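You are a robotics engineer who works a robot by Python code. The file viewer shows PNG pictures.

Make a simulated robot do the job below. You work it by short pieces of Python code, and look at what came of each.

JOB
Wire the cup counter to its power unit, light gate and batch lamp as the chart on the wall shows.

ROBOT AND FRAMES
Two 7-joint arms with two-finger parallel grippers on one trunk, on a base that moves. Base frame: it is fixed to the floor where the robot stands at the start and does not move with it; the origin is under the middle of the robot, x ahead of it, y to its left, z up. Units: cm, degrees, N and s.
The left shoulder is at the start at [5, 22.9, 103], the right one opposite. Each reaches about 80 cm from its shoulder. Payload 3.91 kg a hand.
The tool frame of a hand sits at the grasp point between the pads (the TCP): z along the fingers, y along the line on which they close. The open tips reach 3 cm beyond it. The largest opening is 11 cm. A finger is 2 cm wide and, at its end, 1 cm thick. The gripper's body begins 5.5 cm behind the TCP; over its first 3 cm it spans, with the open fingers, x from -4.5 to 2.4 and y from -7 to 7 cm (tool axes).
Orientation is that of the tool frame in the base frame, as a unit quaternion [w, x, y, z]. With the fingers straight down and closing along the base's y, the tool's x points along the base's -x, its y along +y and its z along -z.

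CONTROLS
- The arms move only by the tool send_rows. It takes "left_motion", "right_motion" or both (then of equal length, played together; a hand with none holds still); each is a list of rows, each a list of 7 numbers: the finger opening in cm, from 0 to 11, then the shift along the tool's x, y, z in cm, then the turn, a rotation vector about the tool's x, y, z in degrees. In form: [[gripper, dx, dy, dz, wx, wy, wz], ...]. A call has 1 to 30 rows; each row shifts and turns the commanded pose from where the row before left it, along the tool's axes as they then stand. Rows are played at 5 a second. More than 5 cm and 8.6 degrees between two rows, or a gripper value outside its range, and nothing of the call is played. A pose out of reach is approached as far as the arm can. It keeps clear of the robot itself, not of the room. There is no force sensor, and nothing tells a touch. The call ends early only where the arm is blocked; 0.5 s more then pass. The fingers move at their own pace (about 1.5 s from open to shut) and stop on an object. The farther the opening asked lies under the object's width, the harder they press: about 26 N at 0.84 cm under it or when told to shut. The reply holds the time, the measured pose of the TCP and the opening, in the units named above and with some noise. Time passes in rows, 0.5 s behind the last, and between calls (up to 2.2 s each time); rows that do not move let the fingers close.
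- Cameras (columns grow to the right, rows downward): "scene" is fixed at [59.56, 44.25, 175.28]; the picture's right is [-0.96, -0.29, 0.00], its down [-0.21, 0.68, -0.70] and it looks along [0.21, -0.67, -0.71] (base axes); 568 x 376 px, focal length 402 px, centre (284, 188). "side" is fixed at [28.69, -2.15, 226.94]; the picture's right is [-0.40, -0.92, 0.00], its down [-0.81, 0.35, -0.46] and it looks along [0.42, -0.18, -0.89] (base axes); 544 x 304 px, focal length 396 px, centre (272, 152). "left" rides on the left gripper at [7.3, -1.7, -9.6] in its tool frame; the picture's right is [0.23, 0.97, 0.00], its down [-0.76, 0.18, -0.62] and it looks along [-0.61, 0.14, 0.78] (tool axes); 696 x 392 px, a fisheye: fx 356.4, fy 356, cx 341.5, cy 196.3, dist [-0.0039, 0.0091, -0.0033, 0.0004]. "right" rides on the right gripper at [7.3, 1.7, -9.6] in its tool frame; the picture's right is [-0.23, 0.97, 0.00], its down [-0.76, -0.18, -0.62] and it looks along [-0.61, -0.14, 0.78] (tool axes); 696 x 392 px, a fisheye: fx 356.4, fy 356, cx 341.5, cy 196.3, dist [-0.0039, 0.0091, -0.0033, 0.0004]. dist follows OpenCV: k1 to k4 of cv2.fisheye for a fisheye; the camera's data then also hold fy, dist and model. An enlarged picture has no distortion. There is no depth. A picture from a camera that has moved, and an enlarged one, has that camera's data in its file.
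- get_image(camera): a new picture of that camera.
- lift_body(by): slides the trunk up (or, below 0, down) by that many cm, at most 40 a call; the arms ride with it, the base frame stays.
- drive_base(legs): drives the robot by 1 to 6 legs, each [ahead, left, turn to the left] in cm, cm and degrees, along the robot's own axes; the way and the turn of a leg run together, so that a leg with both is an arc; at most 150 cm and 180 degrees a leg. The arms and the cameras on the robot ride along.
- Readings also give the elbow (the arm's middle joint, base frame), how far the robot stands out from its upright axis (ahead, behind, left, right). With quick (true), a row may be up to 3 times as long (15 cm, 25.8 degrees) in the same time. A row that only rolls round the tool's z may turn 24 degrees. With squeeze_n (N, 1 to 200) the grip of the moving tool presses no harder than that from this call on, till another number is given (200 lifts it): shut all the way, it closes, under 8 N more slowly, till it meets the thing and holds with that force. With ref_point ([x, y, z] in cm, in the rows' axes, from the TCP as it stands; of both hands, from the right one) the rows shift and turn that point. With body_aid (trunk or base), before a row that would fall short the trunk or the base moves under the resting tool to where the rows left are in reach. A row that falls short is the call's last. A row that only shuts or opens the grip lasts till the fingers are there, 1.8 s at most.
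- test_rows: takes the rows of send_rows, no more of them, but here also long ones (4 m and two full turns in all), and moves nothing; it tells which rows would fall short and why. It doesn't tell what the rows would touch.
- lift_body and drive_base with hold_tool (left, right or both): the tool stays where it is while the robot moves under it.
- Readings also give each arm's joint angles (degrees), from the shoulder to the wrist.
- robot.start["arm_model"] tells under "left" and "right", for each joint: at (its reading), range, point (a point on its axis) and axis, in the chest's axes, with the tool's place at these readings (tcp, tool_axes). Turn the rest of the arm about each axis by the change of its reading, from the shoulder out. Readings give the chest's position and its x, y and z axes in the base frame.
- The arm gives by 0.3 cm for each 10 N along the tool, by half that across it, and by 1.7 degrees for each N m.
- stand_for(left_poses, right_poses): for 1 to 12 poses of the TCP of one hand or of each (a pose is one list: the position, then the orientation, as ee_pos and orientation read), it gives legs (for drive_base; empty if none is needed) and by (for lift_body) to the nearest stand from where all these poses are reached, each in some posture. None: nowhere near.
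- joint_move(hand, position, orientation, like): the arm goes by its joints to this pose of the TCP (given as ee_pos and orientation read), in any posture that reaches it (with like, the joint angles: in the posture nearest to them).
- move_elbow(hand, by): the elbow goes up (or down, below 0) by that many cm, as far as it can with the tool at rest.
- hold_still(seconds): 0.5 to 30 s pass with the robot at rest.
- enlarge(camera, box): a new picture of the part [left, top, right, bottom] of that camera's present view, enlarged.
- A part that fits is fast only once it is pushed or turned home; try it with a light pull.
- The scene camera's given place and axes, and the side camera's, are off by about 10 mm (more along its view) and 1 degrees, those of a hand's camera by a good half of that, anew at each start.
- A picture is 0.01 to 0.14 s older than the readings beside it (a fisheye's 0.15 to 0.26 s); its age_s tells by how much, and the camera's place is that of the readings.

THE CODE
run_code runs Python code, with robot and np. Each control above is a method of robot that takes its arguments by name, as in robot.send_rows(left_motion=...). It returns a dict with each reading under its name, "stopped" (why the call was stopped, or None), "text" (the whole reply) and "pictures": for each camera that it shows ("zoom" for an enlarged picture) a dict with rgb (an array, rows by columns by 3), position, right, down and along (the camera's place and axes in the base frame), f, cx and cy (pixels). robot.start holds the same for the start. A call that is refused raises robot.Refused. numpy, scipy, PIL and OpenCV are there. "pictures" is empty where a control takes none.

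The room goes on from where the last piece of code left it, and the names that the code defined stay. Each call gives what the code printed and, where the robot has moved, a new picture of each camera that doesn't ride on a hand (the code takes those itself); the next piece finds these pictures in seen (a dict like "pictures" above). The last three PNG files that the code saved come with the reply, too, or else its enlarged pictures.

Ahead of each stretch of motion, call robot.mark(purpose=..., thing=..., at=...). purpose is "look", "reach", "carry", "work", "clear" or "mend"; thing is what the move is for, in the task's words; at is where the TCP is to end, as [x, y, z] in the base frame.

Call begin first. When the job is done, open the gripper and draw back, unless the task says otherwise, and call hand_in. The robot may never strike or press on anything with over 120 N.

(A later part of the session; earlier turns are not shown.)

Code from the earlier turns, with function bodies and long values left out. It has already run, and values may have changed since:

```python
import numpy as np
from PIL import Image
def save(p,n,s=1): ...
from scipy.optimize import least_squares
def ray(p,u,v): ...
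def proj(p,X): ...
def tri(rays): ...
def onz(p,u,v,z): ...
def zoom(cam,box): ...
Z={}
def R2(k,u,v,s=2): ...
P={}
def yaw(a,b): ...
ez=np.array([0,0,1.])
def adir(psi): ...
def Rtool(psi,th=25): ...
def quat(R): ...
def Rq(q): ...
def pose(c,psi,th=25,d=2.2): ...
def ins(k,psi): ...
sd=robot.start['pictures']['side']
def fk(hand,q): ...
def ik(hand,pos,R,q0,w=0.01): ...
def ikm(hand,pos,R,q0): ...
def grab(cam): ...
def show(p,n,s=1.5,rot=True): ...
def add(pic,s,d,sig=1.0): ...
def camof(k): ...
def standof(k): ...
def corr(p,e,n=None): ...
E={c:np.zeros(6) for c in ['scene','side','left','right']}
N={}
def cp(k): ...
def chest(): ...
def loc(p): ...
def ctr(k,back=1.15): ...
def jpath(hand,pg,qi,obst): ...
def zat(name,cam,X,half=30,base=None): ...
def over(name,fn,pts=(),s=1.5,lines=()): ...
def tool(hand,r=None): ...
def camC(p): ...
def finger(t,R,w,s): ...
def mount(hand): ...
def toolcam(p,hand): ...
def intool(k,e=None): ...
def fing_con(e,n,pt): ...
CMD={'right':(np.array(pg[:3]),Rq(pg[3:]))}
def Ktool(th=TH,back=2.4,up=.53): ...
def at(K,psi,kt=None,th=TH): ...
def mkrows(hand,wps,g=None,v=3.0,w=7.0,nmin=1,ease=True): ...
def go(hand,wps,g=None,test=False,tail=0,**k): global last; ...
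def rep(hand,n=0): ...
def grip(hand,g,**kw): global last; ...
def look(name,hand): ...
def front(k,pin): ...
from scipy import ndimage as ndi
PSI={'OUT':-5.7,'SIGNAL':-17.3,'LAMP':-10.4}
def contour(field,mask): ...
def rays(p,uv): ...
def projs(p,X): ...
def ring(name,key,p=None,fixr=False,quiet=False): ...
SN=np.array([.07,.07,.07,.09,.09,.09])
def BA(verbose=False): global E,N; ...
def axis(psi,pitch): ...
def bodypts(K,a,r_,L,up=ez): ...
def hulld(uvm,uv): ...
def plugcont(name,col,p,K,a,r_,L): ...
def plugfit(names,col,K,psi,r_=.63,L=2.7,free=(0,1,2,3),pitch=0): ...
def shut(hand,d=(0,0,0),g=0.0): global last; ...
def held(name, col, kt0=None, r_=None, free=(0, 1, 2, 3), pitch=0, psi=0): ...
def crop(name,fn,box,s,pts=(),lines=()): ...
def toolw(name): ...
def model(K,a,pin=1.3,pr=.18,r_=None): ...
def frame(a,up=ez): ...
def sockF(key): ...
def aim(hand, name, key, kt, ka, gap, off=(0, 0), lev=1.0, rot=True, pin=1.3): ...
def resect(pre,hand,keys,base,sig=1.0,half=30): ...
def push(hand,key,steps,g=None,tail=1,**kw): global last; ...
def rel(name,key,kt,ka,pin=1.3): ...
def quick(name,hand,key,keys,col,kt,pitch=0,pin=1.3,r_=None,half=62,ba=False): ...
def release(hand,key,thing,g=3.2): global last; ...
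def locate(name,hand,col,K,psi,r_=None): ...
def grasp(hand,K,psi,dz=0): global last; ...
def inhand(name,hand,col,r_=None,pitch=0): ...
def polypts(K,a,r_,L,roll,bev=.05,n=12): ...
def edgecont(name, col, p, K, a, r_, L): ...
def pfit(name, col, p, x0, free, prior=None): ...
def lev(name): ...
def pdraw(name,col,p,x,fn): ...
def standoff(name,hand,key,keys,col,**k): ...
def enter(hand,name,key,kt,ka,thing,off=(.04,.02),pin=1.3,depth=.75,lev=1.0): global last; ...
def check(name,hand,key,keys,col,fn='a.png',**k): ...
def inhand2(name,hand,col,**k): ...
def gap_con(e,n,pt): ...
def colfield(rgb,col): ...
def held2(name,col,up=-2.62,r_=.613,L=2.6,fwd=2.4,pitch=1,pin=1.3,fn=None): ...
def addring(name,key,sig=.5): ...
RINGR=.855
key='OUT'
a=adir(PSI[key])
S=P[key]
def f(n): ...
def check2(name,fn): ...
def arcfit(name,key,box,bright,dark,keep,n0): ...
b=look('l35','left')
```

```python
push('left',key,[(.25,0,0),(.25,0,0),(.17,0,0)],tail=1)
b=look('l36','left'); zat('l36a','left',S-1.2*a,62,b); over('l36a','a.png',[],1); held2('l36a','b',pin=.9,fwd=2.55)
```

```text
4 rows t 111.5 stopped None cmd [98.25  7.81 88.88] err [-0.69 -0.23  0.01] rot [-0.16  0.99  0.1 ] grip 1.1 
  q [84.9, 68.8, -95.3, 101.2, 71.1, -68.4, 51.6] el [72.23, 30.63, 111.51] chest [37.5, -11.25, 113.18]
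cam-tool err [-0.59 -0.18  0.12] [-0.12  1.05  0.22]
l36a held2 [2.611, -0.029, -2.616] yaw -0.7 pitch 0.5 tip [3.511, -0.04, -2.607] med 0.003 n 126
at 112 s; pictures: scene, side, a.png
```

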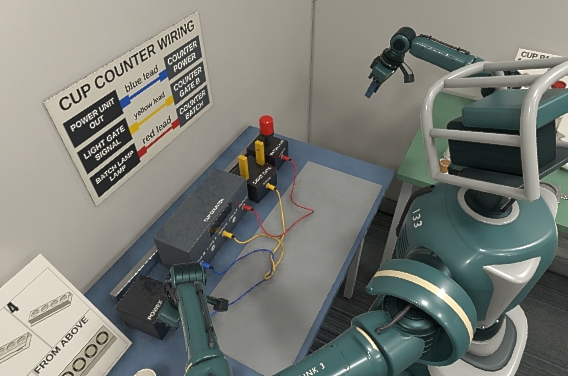

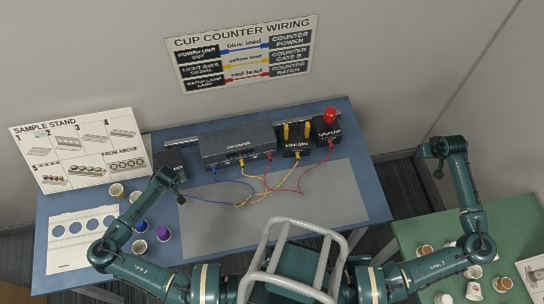

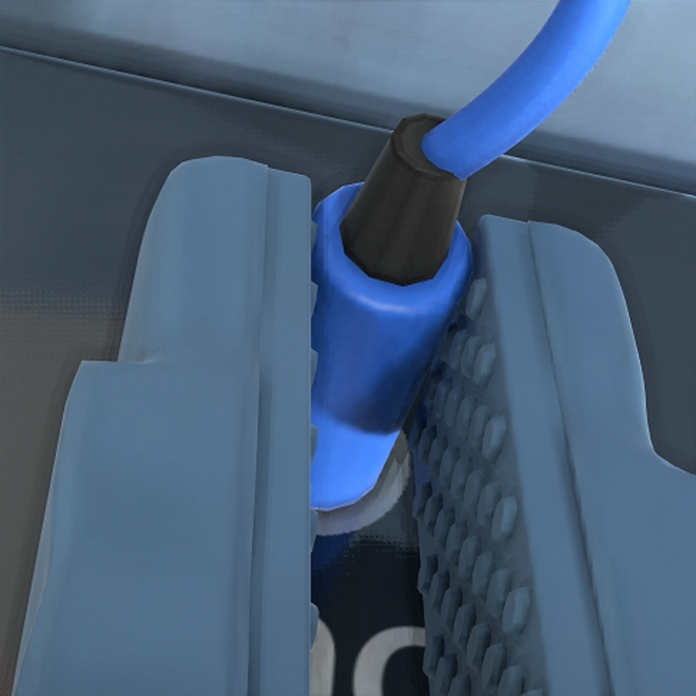

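```python
push('left',key,[(.15,0,0)])
b=look('l37','left'); zat('l37a','left',S-1.2*a,62,b); over('l37a','a.png',[],1)
robot.mark(purpose='work',thing='blue plug in OUT, light pull to check',at=[float(v) for v in CMD['left'][0]-1.12*a])
push('left',key,[(-.55,0,0),(-.42,0,0),(-.15,0,0)])
b=look('l38','left'); zat('l38a','left',S-1.2*a,62,b); over('l38a','b.png',[],1)
```

```text
2 rows t 112.0 stopped None cmd [98.4   7.79 88.88] err [-0.82 -0.21  0.01] rot [-0.15  1.22  0.09] grip 1.1 
  q [84.9, 68.7, -95.2, 100.9, 71.4, -68.5, 51.4] el [72.02, 30.61, 111.47] chest [37.56, -11.37, 113.13]
cam-tool err [-0.75 -0.13 -0.05] [-0.17  1.35  0.15]
4 rows t 112.9 stopped None cmd [97.28  7.91 88.88] err [ 0.28 -0.17 -0.12] rot [-0.09 -0.18  0.1 ] grip 1.1 
  q [84.6, 69.9, -95.1, 102.9, 69.5, -67.5, 52.8] el [71.9, 31.17, 111.78] chest [37.77, -11.33, 113.16]
cam-tool err [ 0.25 -0.13 -0.08] [-0.1  -0.24  0.14]
at 113 s; pictures: scene, side, a.png, b.png
```

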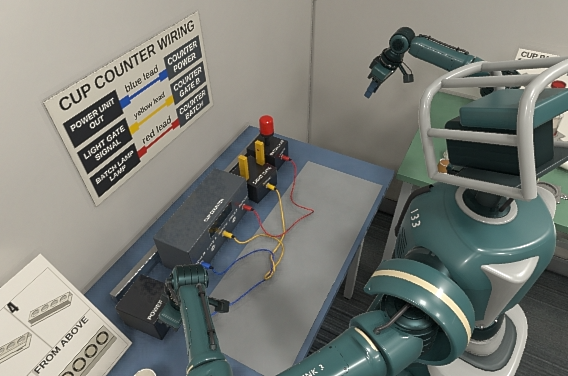

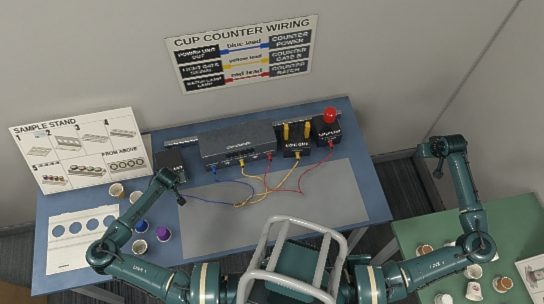

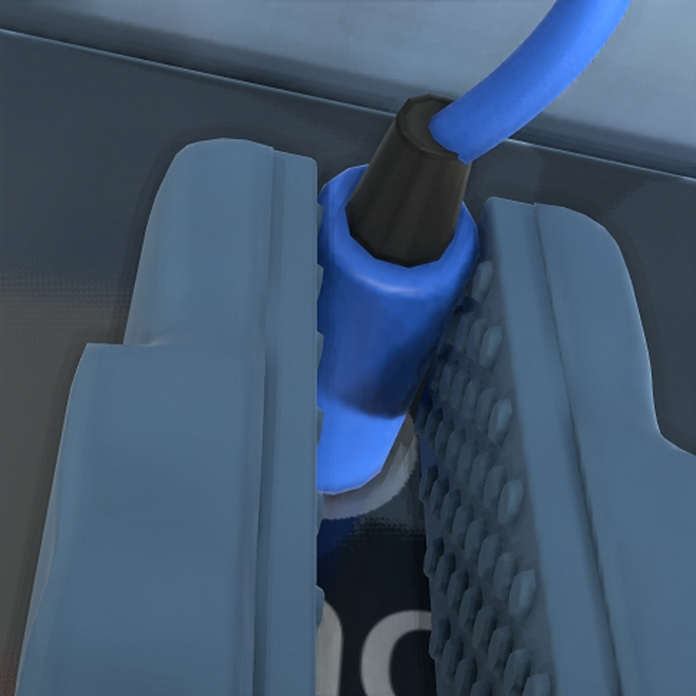

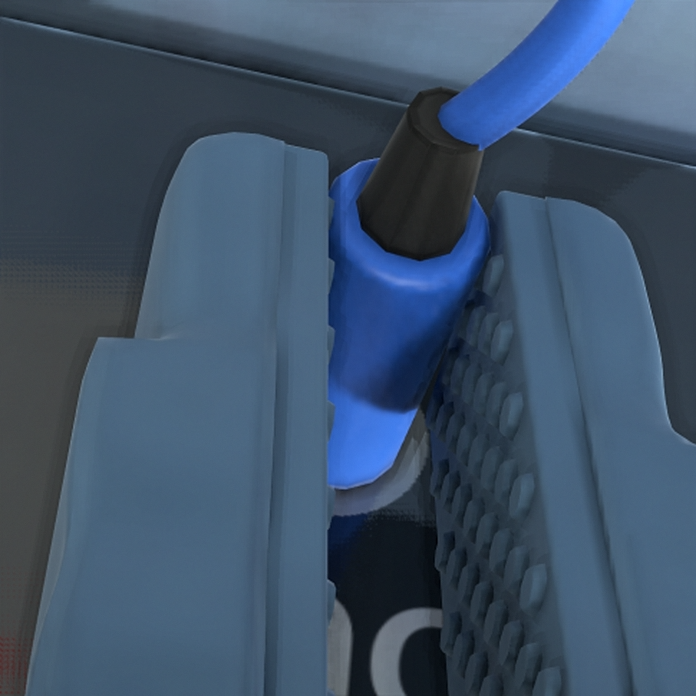

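```python
release('left',key,'blue plug in OUT')
b=look('l39','left'); zat('l39a','left',S-1.5*a,62,b); over('l39a','a.png',[],1)
park=(np.array([76,2,106.]),Rtool(-12,15))
wps=[(np.array([91.5,7.5,97.]),Rtool(-6,19)),park]
go('left',wps,test=True,v=3.6)
robot.mark(purpose='clear',thing='blue lead',at=[float(v) for v in park[0]])
go('left',wps,v=3.6,g=6.0,tail=1)
Z['sd30']=zoom('side',[150,110,360,230]); save(Z['sd30'],'b.png',2)
Z['sc30']=zoom('scene',[120,110,330,340]); save(Z['sc30'],'c.png',2)
```

```text
4 rows t 114.7 stopped None cmd [96.25  8.   91.7 ] err [-0.05  0.05 -0.02] rot [ 0.01 -0.3   0.08] grip 3.18 
  q [86.8, 72.3, -93.0, 106.8, 71.1, -71.7, 52.9] el [70.57, 32.03, 112.55] chest [37.8, -11.36, 113.18]
cam-tool err [ 0.1  -0.07 -0.09] [ 0.03 -0.25  0.11]
9 every row is in reach
10 rows t 116.9 stopped None cmd [ 76.   2. 106.] err [-0.03 -0.03 -0.04] rot [-0.11 -0.24 -0.06] grip 6.01 
  q [106.1, 72.8, -78.0, 141.1, 99.5, -99.7, 76.7] el [70.11, 31.98, 116.37] chest [37.82, -11.3, 113.27]
at 117 s; pictures: scene, side, a.png, b.png, c.png
```

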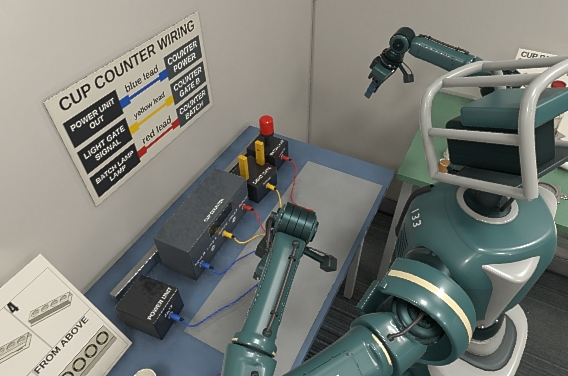

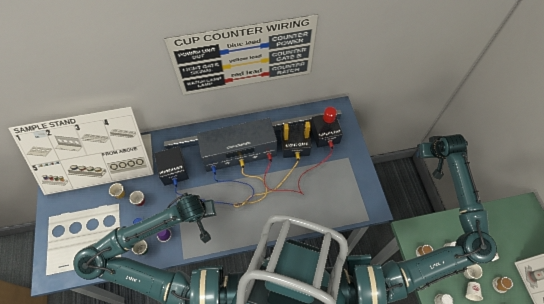

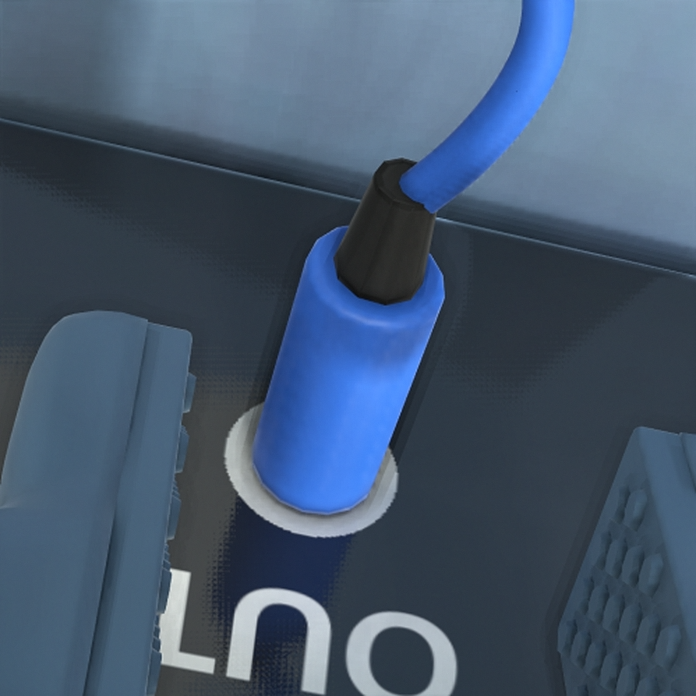

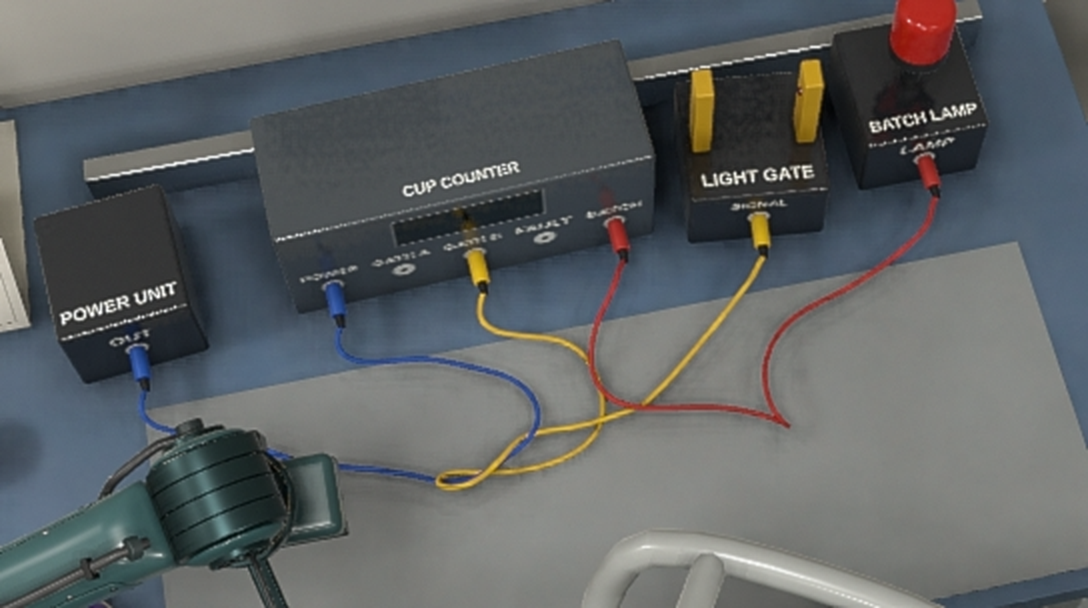

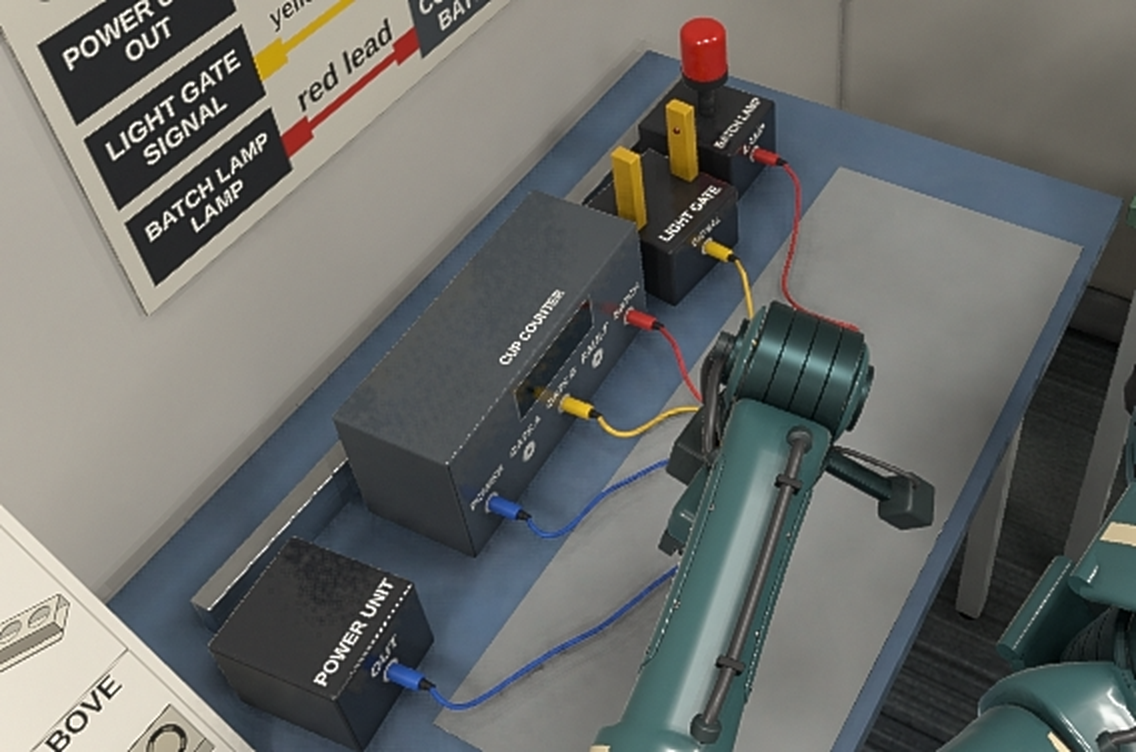

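```python
tiles=[]
for k,col in (('OUT','b'),('POWER','b'),('GATEB','y'),('SIGNAL','y'),('BATCH','r'),('LAMP','r')):
    nm='scF'+k; a=adir(PSI[k]); zat(nm,'scene',P[k]-1.5*a,32); p=cp(nm); uv=edgecont(nm,col,p,P[k],a,.613,2.6)
    def f(y): return hulld(projs(p,polypts(P[k]-y[0]*a+y[1]*ez,axis(PSI[k],y[2]),.613,2.6,0,.055,48)),uv)
    s=least_squares(f,[0,0,0],loss='cauchy',f_scale=.4); print(k,'gap %.2f up %.2f pitch %.1f'%tuple(s.x))
    u,v=proj(p,P[k]-1.3*a); tiles.append(np.array(Image.fromarray(p['rgb']).crop((int(u-60),int(v-50),int(u+60),int(v+50))).resize((360,300),Image.LANCZOS)))
Image.fromarray(np.vstack([np.hstack(tiles[:3]),np.hstack(tiles[3:])])).save('a.png')
now=grab('side')['pictures']['side']; Image.fromarray(np.vstack([sd['rgb'],now['rgb']])).resize((1088,1216),Image.LANCZOS).save('b.png')
save(zoom('side',[155,8,330,100]),'c.png',1.6)
```

```text
OUT gap -0.05 up -0.03 pitch 1.5
POWER gap -0.28 up 0.02 pitch 0.9
GATEB gap -0.27 up 0.02 pitch -0.2
SIGNAL gap -0.26 up -0.09 pitch 0.4
BATCH gap -0.30 up 0.01 pitch 0.4
LAMP gap -0.14 up -0.01 pitch 1.4
at 117 s; pictures: a.png, b.png, c.png
```

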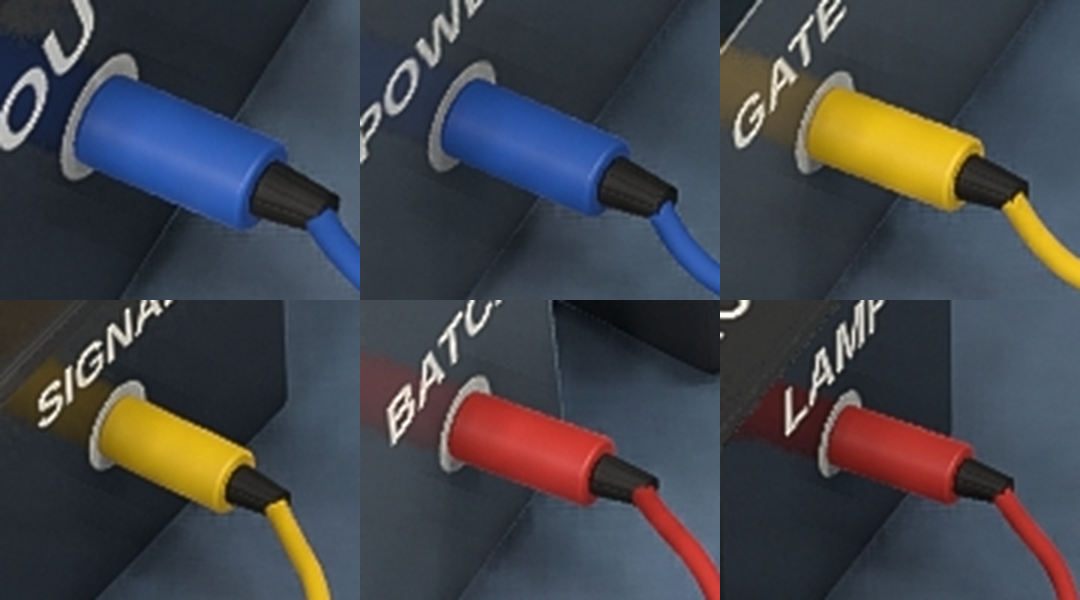

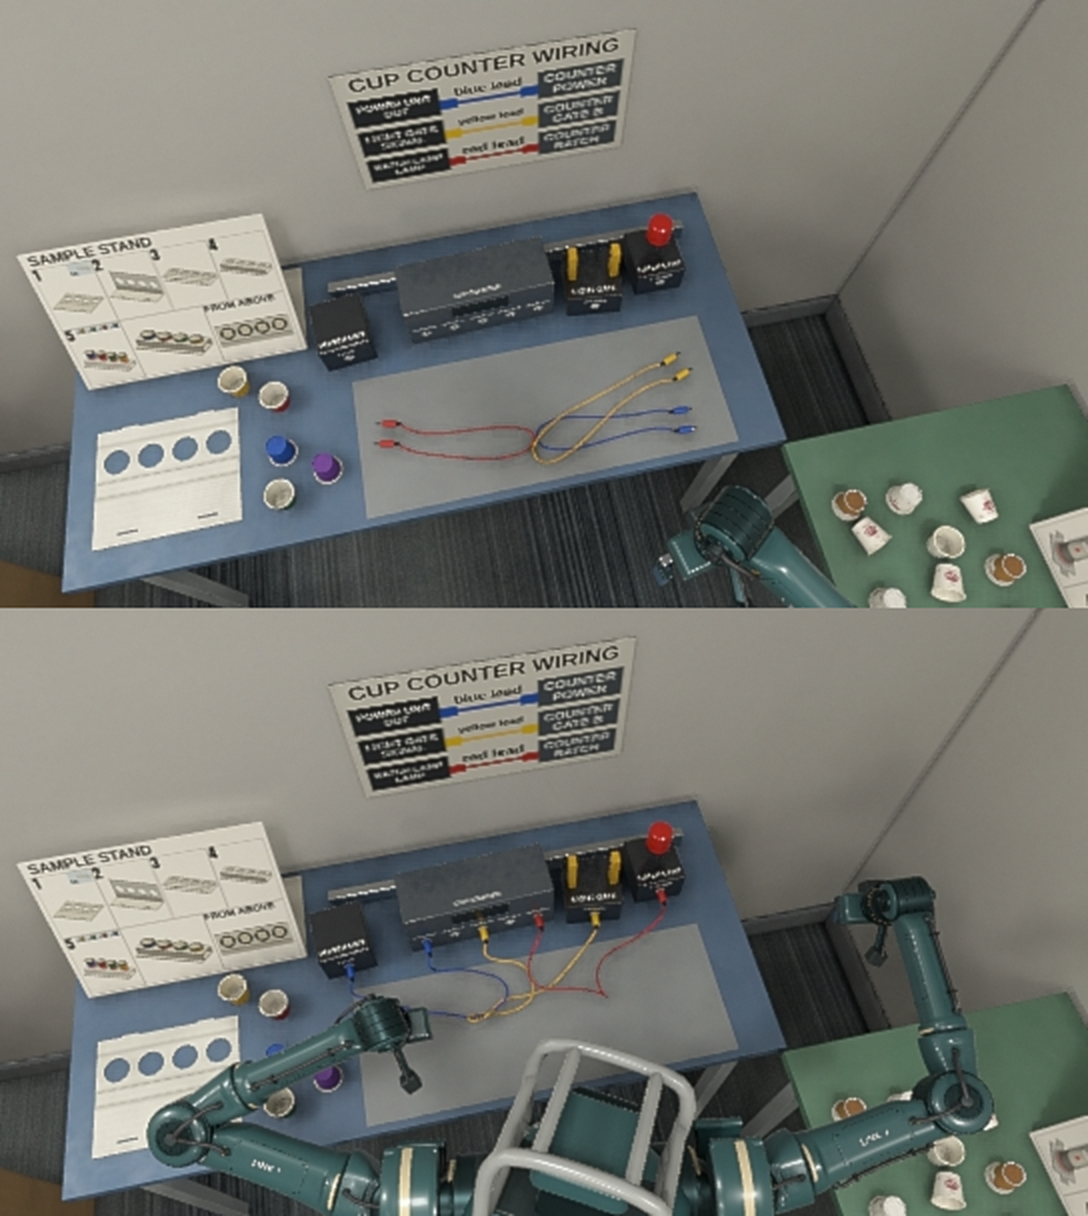

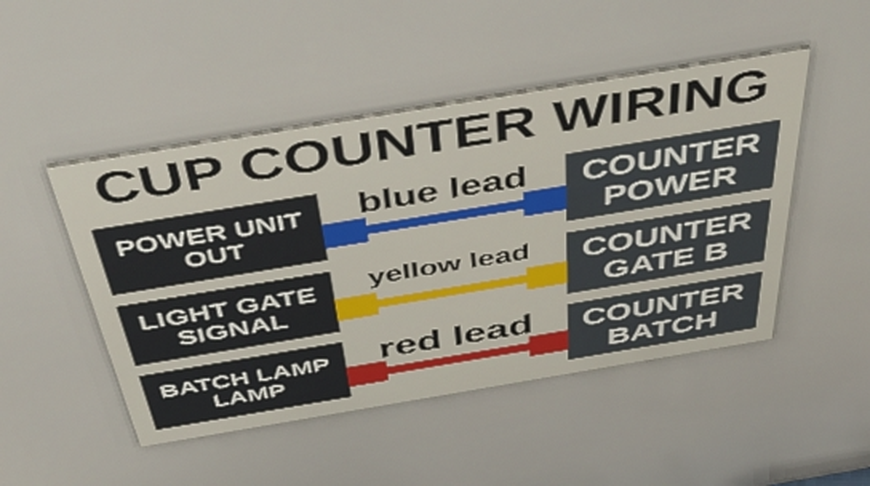

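Request:
hand_in()

```text
Handed in.
```

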